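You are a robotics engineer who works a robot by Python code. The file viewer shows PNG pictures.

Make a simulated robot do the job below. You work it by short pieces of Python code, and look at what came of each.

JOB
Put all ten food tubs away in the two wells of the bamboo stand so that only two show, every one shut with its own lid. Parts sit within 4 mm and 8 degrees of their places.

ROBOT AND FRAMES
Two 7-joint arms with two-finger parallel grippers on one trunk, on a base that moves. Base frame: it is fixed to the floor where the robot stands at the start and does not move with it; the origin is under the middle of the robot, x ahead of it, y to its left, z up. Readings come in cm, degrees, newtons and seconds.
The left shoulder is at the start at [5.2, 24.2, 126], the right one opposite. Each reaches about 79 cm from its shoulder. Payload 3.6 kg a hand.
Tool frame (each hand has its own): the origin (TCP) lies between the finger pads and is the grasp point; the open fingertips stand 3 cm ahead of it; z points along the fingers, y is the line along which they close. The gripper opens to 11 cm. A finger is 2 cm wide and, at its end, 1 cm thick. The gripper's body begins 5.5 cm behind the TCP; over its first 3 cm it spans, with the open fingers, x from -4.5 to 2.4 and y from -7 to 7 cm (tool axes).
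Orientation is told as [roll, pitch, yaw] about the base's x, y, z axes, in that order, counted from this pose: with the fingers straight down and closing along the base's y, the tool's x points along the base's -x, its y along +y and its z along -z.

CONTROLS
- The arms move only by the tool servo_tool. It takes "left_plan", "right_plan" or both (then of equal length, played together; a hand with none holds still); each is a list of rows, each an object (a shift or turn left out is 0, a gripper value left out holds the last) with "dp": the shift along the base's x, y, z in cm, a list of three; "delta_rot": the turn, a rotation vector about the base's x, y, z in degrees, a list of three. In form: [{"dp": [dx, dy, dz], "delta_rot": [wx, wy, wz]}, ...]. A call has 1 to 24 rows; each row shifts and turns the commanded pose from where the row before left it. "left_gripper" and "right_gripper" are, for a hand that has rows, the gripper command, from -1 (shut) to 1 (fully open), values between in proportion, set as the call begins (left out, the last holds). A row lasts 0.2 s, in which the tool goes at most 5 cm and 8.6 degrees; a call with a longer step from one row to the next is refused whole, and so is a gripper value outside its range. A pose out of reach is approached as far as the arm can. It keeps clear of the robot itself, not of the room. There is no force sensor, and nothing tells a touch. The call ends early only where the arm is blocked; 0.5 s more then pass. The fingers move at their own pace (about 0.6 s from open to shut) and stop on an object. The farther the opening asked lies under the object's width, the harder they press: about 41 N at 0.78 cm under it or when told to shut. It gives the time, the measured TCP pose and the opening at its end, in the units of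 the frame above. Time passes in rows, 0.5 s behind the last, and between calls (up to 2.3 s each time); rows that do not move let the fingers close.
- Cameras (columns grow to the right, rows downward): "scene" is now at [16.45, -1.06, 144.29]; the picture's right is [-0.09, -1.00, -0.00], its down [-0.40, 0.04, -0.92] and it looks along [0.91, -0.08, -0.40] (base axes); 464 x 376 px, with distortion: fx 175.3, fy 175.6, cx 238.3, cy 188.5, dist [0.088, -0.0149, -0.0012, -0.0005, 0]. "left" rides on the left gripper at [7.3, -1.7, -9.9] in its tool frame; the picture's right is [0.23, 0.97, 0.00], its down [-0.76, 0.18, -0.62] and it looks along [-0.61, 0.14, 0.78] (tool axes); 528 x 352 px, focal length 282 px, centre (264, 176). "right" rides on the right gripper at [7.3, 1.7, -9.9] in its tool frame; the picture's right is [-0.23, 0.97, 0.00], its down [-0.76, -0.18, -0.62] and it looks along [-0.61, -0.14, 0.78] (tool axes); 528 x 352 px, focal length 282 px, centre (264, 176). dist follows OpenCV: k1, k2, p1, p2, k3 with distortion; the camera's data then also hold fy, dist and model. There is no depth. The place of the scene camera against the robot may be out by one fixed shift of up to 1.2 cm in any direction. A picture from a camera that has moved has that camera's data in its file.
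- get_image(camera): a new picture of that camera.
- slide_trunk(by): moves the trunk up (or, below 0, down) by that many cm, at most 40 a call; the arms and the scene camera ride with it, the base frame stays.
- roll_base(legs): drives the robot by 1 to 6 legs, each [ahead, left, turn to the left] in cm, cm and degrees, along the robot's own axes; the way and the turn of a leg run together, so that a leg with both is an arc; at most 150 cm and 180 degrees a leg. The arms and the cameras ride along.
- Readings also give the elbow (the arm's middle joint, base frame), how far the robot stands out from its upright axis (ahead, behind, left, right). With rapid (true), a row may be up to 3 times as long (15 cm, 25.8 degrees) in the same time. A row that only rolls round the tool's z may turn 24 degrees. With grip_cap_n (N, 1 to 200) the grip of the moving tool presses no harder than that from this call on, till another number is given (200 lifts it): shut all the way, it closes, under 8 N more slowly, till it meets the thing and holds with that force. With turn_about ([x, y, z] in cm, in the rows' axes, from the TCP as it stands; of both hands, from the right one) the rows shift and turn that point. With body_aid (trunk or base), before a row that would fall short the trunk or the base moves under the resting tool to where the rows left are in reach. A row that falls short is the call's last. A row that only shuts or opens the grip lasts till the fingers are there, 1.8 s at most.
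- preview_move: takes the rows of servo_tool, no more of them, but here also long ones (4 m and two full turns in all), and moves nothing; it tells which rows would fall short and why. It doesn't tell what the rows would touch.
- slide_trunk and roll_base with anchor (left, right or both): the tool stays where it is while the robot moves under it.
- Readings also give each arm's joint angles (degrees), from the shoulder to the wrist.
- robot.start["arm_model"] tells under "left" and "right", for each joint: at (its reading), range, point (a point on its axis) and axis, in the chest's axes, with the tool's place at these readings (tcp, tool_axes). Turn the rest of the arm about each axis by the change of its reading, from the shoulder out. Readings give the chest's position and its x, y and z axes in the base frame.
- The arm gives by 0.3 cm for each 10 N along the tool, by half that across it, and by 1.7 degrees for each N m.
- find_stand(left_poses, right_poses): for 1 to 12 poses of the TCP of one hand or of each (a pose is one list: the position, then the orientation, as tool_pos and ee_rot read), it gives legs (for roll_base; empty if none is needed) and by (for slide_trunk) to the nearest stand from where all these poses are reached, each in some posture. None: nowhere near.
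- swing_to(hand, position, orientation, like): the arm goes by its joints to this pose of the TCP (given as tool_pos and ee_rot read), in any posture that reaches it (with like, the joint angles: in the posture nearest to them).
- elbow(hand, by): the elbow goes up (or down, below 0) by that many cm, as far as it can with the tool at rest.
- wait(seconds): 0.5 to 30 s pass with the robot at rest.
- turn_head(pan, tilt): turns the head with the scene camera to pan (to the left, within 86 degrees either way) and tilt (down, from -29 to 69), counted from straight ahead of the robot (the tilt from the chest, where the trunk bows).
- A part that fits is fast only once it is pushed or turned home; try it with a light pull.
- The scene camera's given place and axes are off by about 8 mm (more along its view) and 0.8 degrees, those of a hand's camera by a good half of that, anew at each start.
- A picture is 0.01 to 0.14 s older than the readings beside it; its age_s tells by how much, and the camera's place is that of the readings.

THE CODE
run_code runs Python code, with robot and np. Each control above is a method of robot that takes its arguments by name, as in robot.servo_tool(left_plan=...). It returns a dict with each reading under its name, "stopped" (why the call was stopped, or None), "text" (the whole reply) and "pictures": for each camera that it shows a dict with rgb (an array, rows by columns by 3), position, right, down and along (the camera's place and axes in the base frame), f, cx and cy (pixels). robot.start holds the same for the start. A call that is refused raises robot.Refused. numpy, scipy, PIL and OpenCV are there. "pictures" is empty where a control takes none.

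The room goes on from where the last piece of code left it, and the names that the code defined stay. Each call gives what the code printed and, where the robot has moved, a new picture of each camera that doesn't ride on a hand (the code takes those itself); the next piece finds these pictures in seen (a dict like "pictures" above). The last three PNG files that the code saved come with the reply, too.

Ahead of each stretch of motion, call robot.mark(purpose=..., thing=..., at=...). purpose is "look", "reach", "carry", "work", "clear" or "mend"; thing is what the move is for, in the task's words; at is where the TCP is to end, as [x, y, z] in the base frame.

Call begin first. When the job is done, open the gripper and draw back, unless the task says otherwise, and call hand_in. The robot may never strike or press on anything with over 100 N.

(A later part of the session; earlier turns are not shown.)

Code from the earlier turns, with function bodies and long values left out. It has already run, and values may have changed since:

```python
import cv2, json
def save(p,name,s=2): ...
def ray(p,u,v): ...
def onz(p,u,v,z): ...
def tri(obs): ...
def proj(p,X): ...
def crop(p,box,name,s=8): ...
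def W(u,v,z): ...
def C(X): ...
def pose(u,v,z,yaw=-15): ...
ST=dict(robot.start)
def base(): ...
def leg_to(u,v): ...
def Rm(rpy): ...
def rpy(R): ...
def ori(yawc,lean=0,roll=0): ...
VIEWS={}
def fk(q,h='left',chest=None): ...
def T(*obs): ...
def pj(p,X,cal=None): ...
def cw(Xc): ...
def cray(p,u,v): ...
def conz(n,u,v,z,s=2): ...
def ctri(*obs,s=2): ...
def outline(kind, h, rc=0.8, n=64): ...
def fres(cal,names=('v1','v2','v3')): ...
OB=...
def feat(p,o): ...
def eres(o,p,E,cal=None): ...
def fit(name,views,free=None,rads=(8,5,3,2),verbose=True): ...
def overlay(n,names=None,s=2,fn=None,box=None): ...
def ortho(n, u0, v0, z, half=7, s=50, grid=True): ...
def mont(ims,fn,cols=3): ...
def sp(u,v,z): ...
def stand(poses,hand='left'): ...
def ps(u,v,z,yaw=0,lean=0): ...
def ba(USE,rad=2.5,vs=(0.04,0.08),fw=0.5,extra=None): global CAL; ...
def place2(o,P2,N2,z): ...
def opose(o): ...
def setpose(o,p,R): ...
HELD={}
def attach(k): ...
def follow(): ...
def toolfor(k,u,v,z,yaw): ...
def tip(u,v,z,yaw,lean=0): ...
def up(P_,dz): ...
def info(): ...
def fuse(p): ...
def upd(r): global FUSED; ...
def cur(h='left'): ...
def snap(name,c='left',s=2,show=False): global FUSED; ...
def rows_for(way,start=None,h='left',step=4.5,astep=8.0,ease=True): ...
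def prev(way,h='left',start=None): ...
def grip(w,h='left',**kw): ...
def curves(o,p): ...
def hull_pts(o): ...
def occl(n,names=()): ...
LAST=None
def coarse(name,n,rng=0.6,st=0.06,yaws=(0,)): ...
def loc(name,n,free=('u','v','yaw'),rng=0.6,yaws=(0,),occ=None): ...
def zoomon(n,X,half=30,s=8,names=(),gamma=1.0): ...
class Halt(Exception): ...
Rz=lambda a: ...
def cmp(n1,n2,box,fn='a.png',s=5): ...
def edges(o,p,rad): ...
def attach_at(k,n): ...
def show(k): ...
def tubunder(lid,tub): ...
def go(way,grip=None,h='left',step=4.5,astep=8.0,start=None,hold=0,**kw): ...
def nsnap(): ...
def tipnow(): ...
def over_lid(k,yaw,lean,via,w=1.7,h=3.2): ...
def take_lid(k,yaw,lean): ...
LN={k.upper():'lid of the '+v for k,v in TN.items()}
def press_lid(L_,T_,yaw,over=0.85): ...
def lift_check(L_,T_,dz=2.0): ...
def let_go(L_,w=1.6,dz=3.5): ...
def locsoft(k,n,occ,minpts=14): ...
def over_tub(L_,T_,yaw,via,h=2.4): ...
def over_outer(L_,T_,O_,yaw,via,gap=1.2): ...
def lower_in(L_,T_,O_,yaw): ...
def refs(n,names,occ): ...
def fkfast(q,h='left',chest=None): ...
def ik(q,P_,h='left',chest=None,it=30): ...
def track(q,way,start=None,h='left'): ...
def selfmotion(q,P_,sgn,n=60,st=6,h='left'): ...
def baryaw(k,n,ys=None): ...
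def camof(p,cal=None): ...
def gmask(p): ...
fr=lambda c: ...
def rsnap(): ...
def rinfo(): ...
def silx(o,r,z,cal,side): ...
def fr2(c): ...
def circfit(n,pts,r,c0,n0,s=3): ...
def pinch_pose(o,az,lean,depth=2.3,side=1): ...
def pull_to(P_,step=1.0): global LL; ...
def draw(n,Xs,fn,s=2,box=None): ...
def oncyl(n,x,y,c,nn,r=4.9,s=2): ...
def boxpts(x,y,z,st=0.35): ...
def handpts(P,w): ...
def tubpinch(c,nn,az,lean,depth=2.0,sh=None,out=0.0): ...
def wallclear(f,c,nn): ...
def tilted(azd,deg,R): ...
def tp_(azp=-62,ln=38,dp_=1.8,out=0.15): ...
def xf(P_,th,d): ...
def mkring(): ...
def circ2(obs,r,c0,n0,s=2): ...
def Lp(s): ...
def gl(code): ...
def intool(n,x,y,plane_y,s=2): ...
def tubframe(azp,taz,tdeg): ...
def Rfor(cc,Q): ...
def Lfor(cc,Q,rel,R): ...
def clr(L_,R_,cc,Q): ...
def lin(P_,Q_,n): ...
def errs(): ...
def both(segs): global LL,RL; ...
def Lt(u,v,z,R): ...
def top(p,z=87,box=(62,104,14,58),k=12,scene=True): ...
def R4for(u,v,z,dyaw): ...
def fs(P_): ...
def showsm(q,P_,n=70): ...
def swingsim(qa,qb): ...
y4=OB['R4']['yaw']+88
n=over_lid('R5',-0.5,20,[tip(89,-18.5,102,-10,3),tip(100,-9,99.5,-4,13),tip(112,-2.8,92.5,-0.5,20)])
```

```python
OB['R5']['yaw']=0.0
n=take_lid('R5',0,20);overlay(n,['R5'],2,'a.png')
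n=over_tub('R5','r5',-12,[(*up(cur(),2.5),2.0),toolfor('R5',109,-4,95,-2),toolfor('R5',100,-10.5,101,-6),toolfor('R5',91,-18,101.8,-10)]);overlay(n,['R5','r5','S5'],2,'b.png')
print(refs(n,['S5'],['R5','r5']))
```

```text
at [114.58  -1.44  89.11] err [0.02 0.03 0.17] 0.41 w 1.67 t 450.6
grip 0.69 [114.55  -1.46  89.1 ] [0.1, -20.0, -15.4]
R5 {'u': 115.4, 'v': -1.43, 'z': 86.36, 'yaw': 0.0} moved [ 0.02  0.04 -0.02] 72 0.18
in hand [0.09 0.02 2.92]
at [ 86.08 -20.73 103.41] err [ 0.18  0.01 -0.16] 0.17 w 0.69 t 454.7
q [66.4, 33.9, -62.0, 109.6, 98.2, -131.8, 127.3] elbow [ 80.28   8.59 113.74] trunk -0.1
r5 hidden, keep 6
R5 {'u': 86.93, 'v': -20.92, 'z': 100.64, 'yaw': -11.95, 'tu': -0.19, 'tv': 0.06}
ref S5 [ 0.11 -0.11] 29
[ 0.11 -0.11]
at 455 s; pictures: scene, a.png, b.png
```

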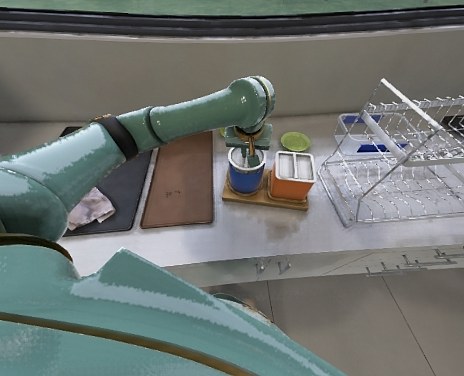

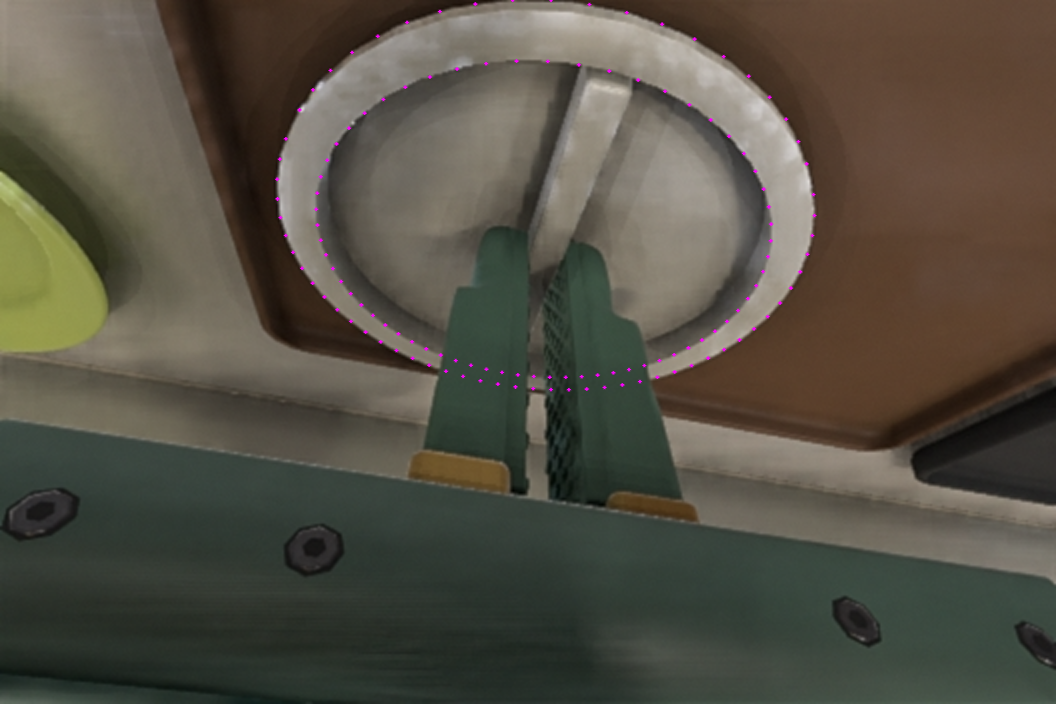

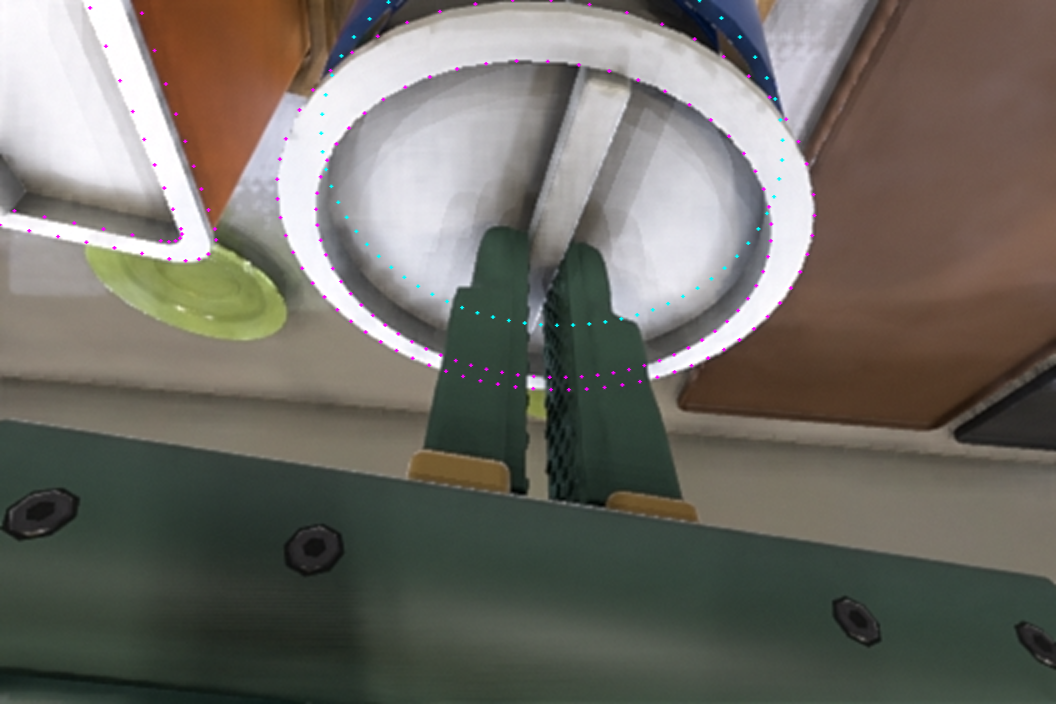

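```python
nA,nB=press_lid('R5','r5',-12);overlay(nB,['R5','S5'],2,'a.png');PRESS=LAST
```

```text
at [ 85.98 -20.72 101.57] err [0.09 0.02 0.4 ] 0.18 w 0.69 t 456.5
R5 {'u': 86.86, 'v': -20.93, 'z': 98.82, 'yaw': -11.89, 'tu': 0.05, 'tv': -0.11}
over rim 0.44
at [ 85.87 -20.78 101.49] err [-0.02 -0.04  0.92] 0.43 w 0.69 t 457.8
R5 {'u': 86.8, 'v': -20.94, 'z': 98.69, 'yaw': -11.81, 'tu': 0.09, 'tv': -0.35}
over rim 0.31
at 458 s; pictures: scene, a.png
```

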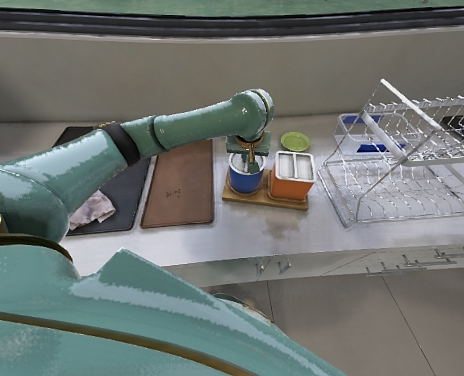

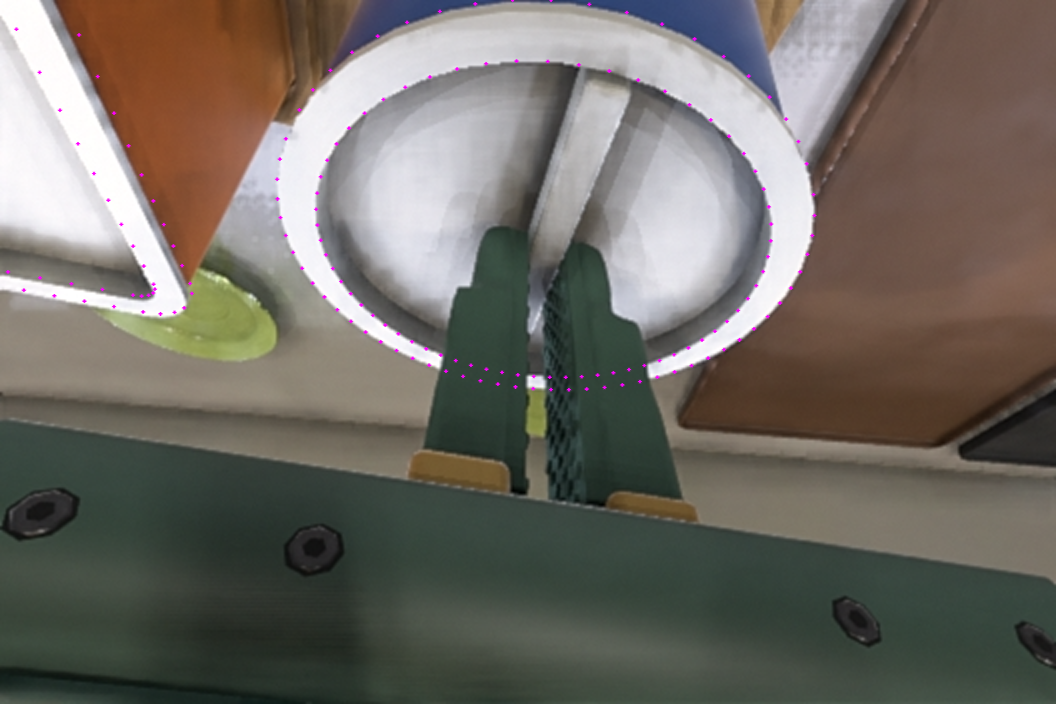

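```python
snap('sp0','scene');z0=cur()[0][2]
robot.mark(purpose='work',thing=LN['R5'],at=up(cur(),0.7)[0].tolist())
go([up(LAST,z0+0.7-LAST[0][2])],start=LAST,step=0.5,hold=1);nC=nsnap();show('R5');snap('sp1','scene')
cmp(nB,nC,(140,0,410,80),s=2,fn='lift.png')
a_=[cv2.resize(VIEWS[k]['rgb'][140:205,215:280],None,fx=10,fy=10,interpolation=cv2.INTER_CUBIC) for k in('sp0','sp1')];mont(a_,'a.png',2)
b_=[cv2.resize(VIEWS[k]['rgb'][0:70,150:410],None,fx=5,fy=5,interpolation=cv2.INTER_CUBIC) for k in(nB,nC)];mont(b_,'b.png',1)
```

```text
at [ 85.92 -20.67 102.18] err [0.02 0.07 0.01] 0.32 w 0.69 t 460.2
R5 {'u': 86.82, 'v': -20.84, 'z': 99.36, 'yaw': -11.94, 'tu': 0.31, 'tv': -0.01}
at 460 s; pictures: scene, lift.png, a.png, b.png
```

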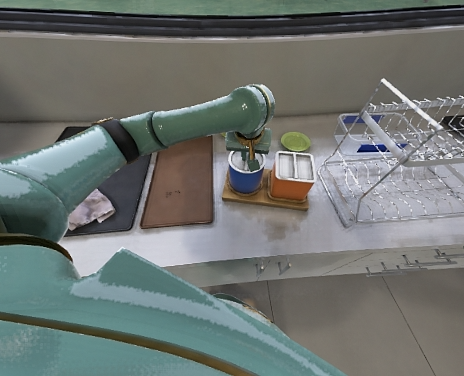

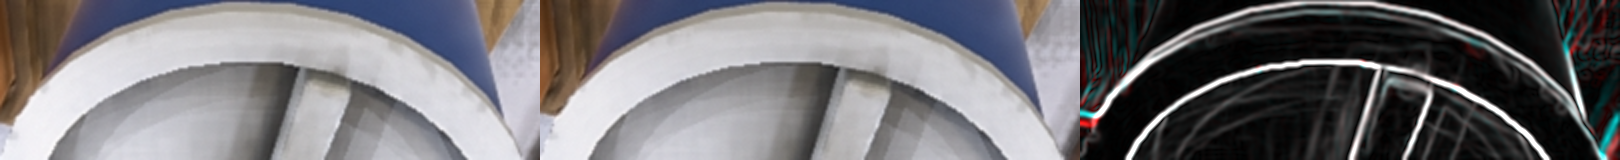

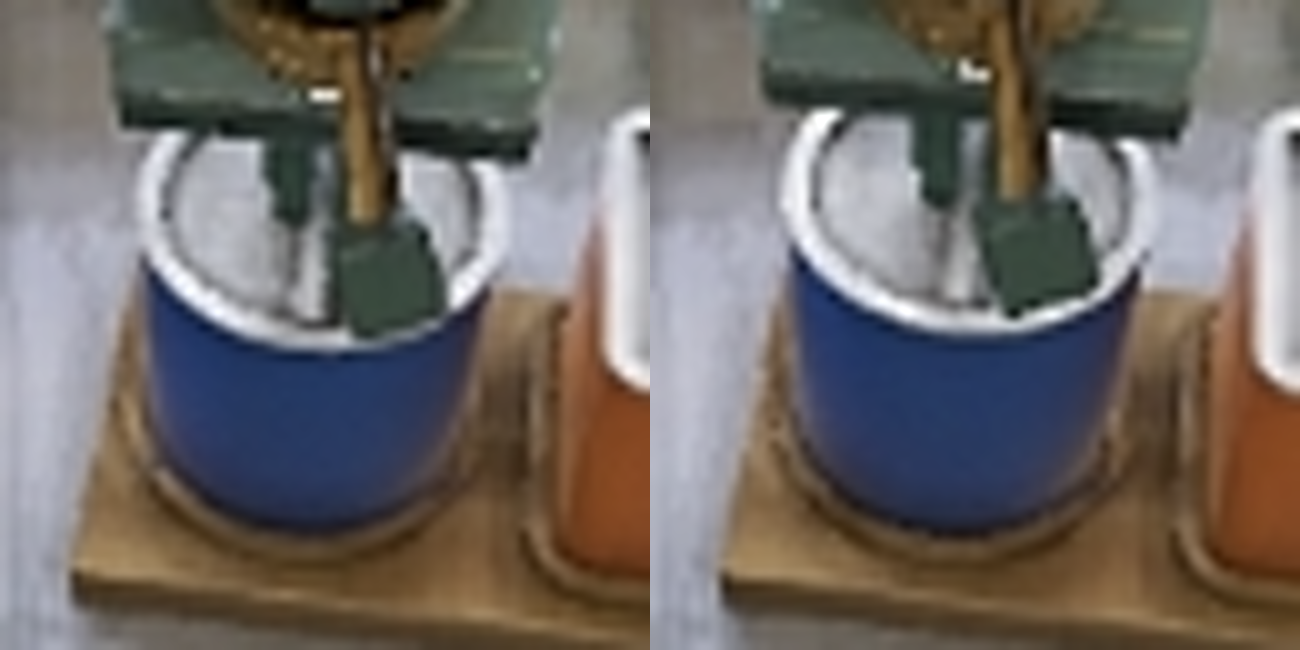

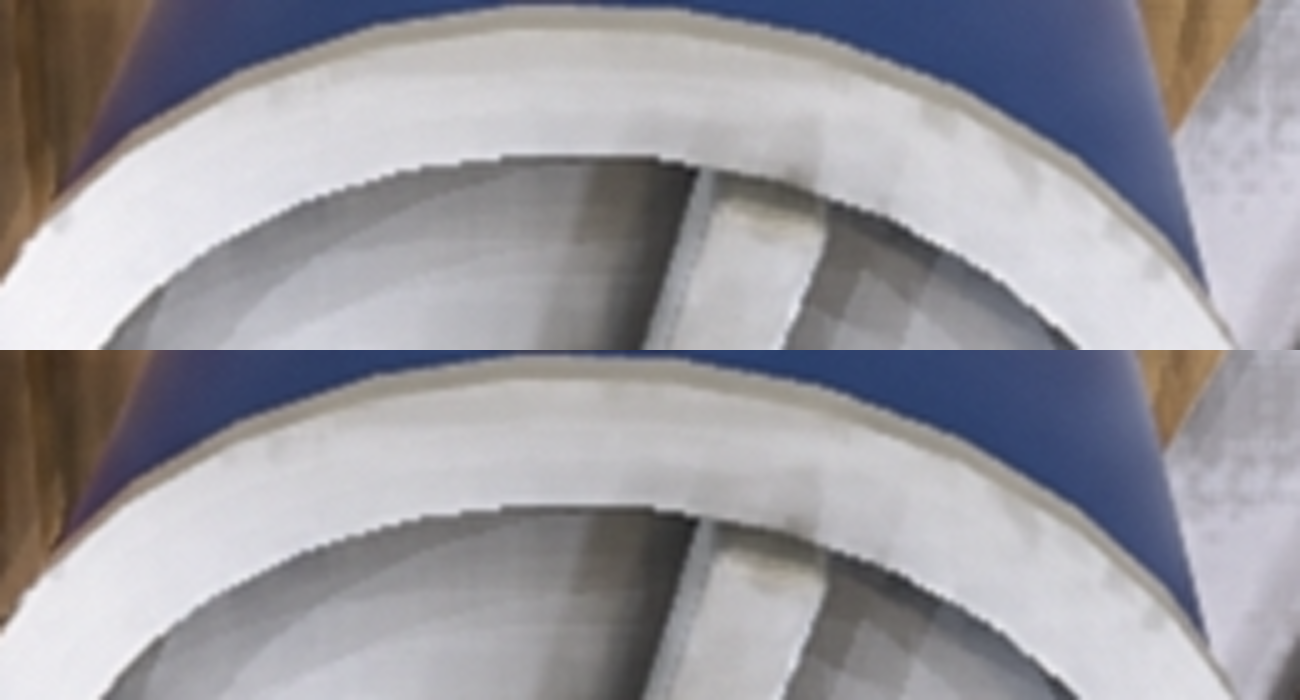

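```python
go([up(LAST,-0.85)],start=LAST,step=0.4,hold=1);nD=nsnap();show('R5')
END=tip(80,-6,112,-30,10)
robot.mark(purpose='clear',thing='blue round tub, shut',at=END[0].tolist())
grip(1.7);HELD.clear()
go([(*up(LAST,3),2.0),tip(85,-22,110,-20,8)],start=LAST,hold=1);nE=nsnap()
OB['R5']['tu']=OB['R5']['tv']=0
loc('R5',nE,free=('u','v'),rng=0.3,occ=[]);loc('S5',nE,free=('u','v','yaw'),rng=0.3)
overlay(nE,['R5','S5'],2,'a.png');print([k for k in OB if k[0] not in 'rRsS']);info()
```

```text
at [ 85.9  -20.75 101.45] err [-0.   -0.01  0.13] 0.36 w 0.69 t 461.8
R5 {'u': 86.77, 'v': -20.88, 'z': 98.66, 'yaw': -11.93, 'tu': 0.27, 'tv': -0.21}
grip 1.67 [ 85.85 -20.73 101.55] [0.4, -20.1, -27.4]
at [ 84.7  -21.95 113.17] err [ 0.09 -0.09  0.2 ] 0.51 w 1.67 t 464.3
R5 {'u': 86.79, 'v': -20.84, 'z': 98.66, 'yaw': -11.93, 'tu': 0, 'tv': 0} moved [0.02 0.04 0.  ] 90 0.13
S5 {'u': 83.21, 'v': -35.56, 'z': 98.6, 'yaw': -13.08, 'tu': -0.25, 'tv': -0.25} moved [ 0.09 -0.07  0.  ] 63 0.15
['wR', 'wS']
q [85.4, 31.6, -65.5, 101.1, 130.5, -139.9, 128.0] elbow [ 82.53   6.1  122.14] trunk -0.2
at 464 s; pictures: scene, a.png
```

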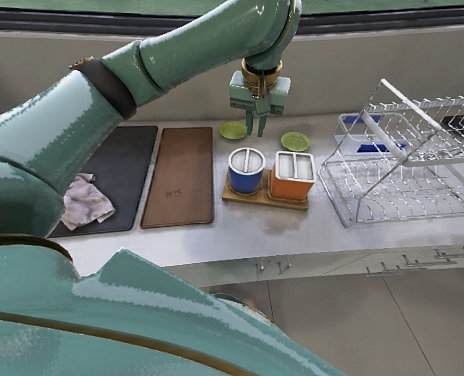

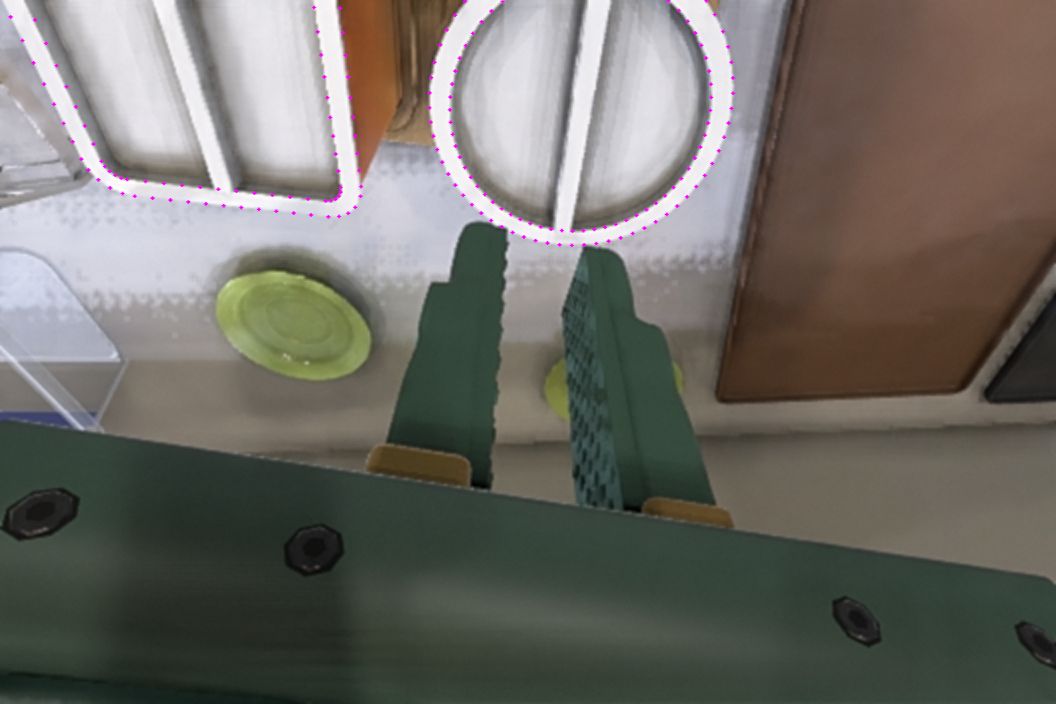

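```python
END=tip(72,-22,110,-22,0)
robot.mark(purpose='clear',thing='tubs in the bamboo stand',at=END[0].tolist())
rows=rows_for([END],start=LAST,step=3.5)
print(robot.preview_move(left_plan=rows)['text'][:100])
r=upd(robot.servo_tool(left_plan=rows,right_plan=[{'dp':[0,0,0]} for _ in rows],left_gripper=1,right_gripper=1));print(r['stopped'],ST['left_gripper_width'],ST['right_gripper_width'],tipnow())
nF=nsnap();save(VIEWS[nF],'b.png',3)
for k in('wR','wS','R5','S5','r5','s5'): print(k,{a:(round(float(b),2) if not isinstance(b,str) else b) for a,b in OB[k].items()})
for k in('R5','S5'): loc(k,nF,free=('u','v','yaw','z','tu','tv'),rng=0.3)
overlay(nF,['R5','S5','wR','wS'],2,'a.png')
```

```text
every row is in reach
None 11.01 10.95 [ 72.02 -21.95 110.19]
wR {'type': 'lid', 'kind': 'R', 'u': 86.54, 'v': -20.86, 'z': 88.58, 'h': 6.59, 'fw': 0.72, 't': 0.0}
wS {'type': 'lid', 'kind': 'S', 'u': 83.13, 'v': -35.45, 'z': 88.44, 'h': 6.6, 'fw': 0.7, 't': 0.0, 'yaw': -13.34, 'rc': 2.18}
R5 {'type': 'lid', 'kind': 'R', 'u': 86.79, 'v': -20.84, 'z': 98.66, 'h': 5.97, 'fw': 0.81, 't': 0.25, 'yaw': -11.93, 'tu': 0.0, 'tv': 0.0}
S5 {'type': 'lid', 'kind': 'S', 'u': 83.21, 'v': -35.56, 'z': 98.6, 'h': 5.99, 'fw': 0.85, 'yaw': -13.08, 'rc': 1.62, 't': 0.25, 'tu': -0.25, 'tv': -0.25}
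r5 {'type': 'tub', 'kind': 'R', 'u': 86.79, 'v': -20.91, 'z': 98.39, 'h': 5.64, 'tu': 0.01, 'tv': 0.02, 'yaw': -45.09, 'H': 10.63}
s5 {'type': 'tub', 'kind': 'S', 'u': 83.01, 'v': -35.46, 'z': 98.45, 'h': 5.66, 'yaw': -12.89, 'rc': 1.29, 'tu': -0.1, 'tv': -0.07}
R5 {'u': 86.79, 'v': -20.84, 'z': 98.52, 'yaw': -11.93, 'tu': 0.05, 'tv': -0.17} moved [ 0.   -0.01 -0.14] 101 0.29
S5 {'u': 83.13, 'v': -35.57, 'z': 98.5, 'yaw': -13.17, 'tu': -0.15, 'tv': -0.35} moved [-0.08 -0.01 -0.1 ] 66 0.22
at 466 s; pictures: scene, b.png, a.png
```

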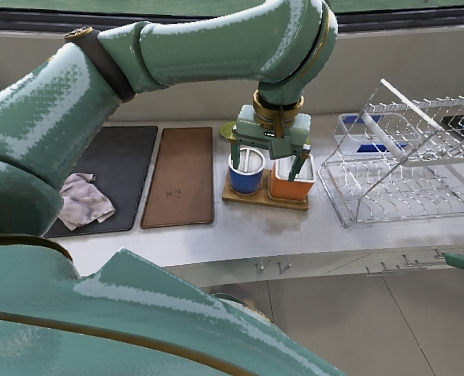

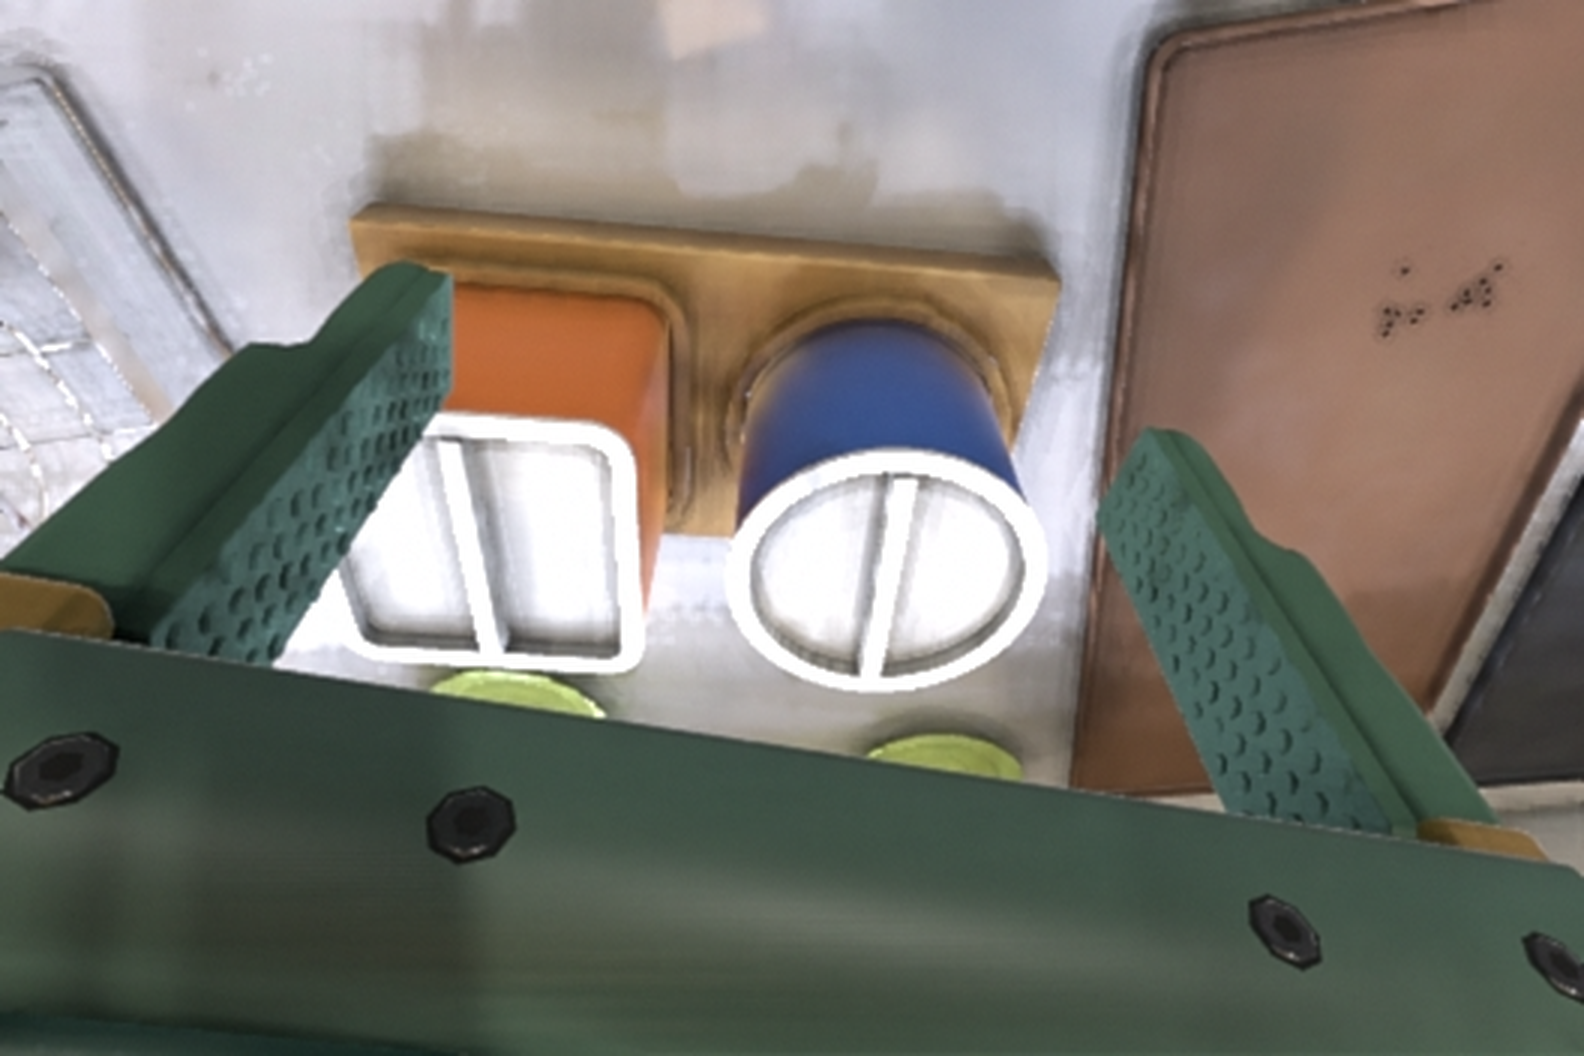

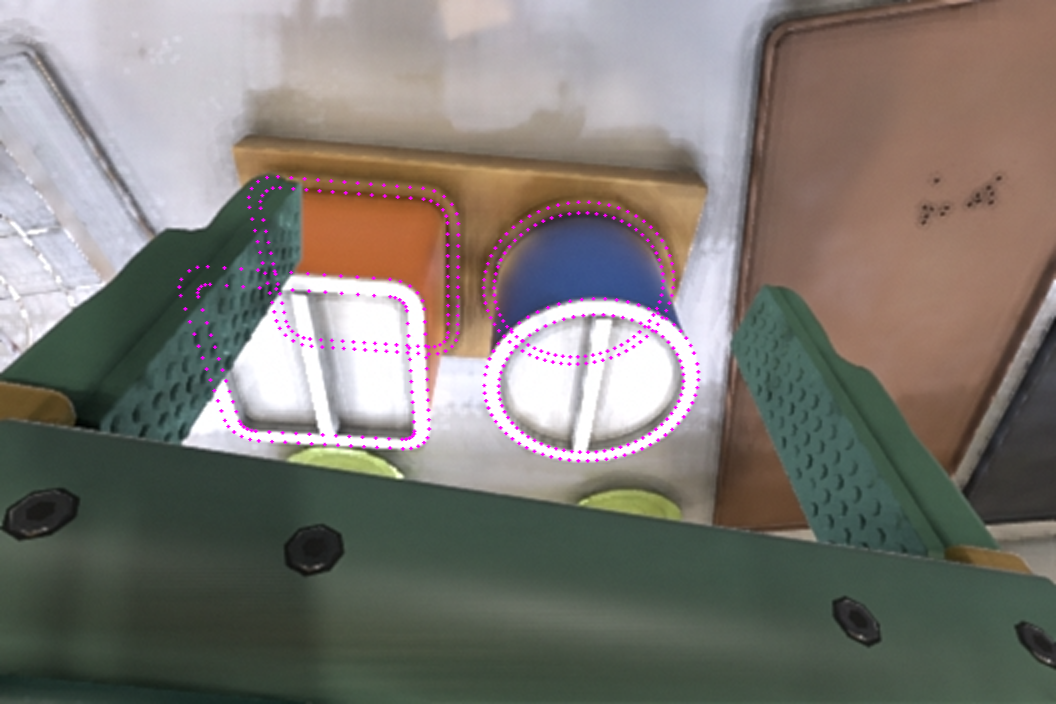

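Request:
hand_in()

```text
Handed in.
```

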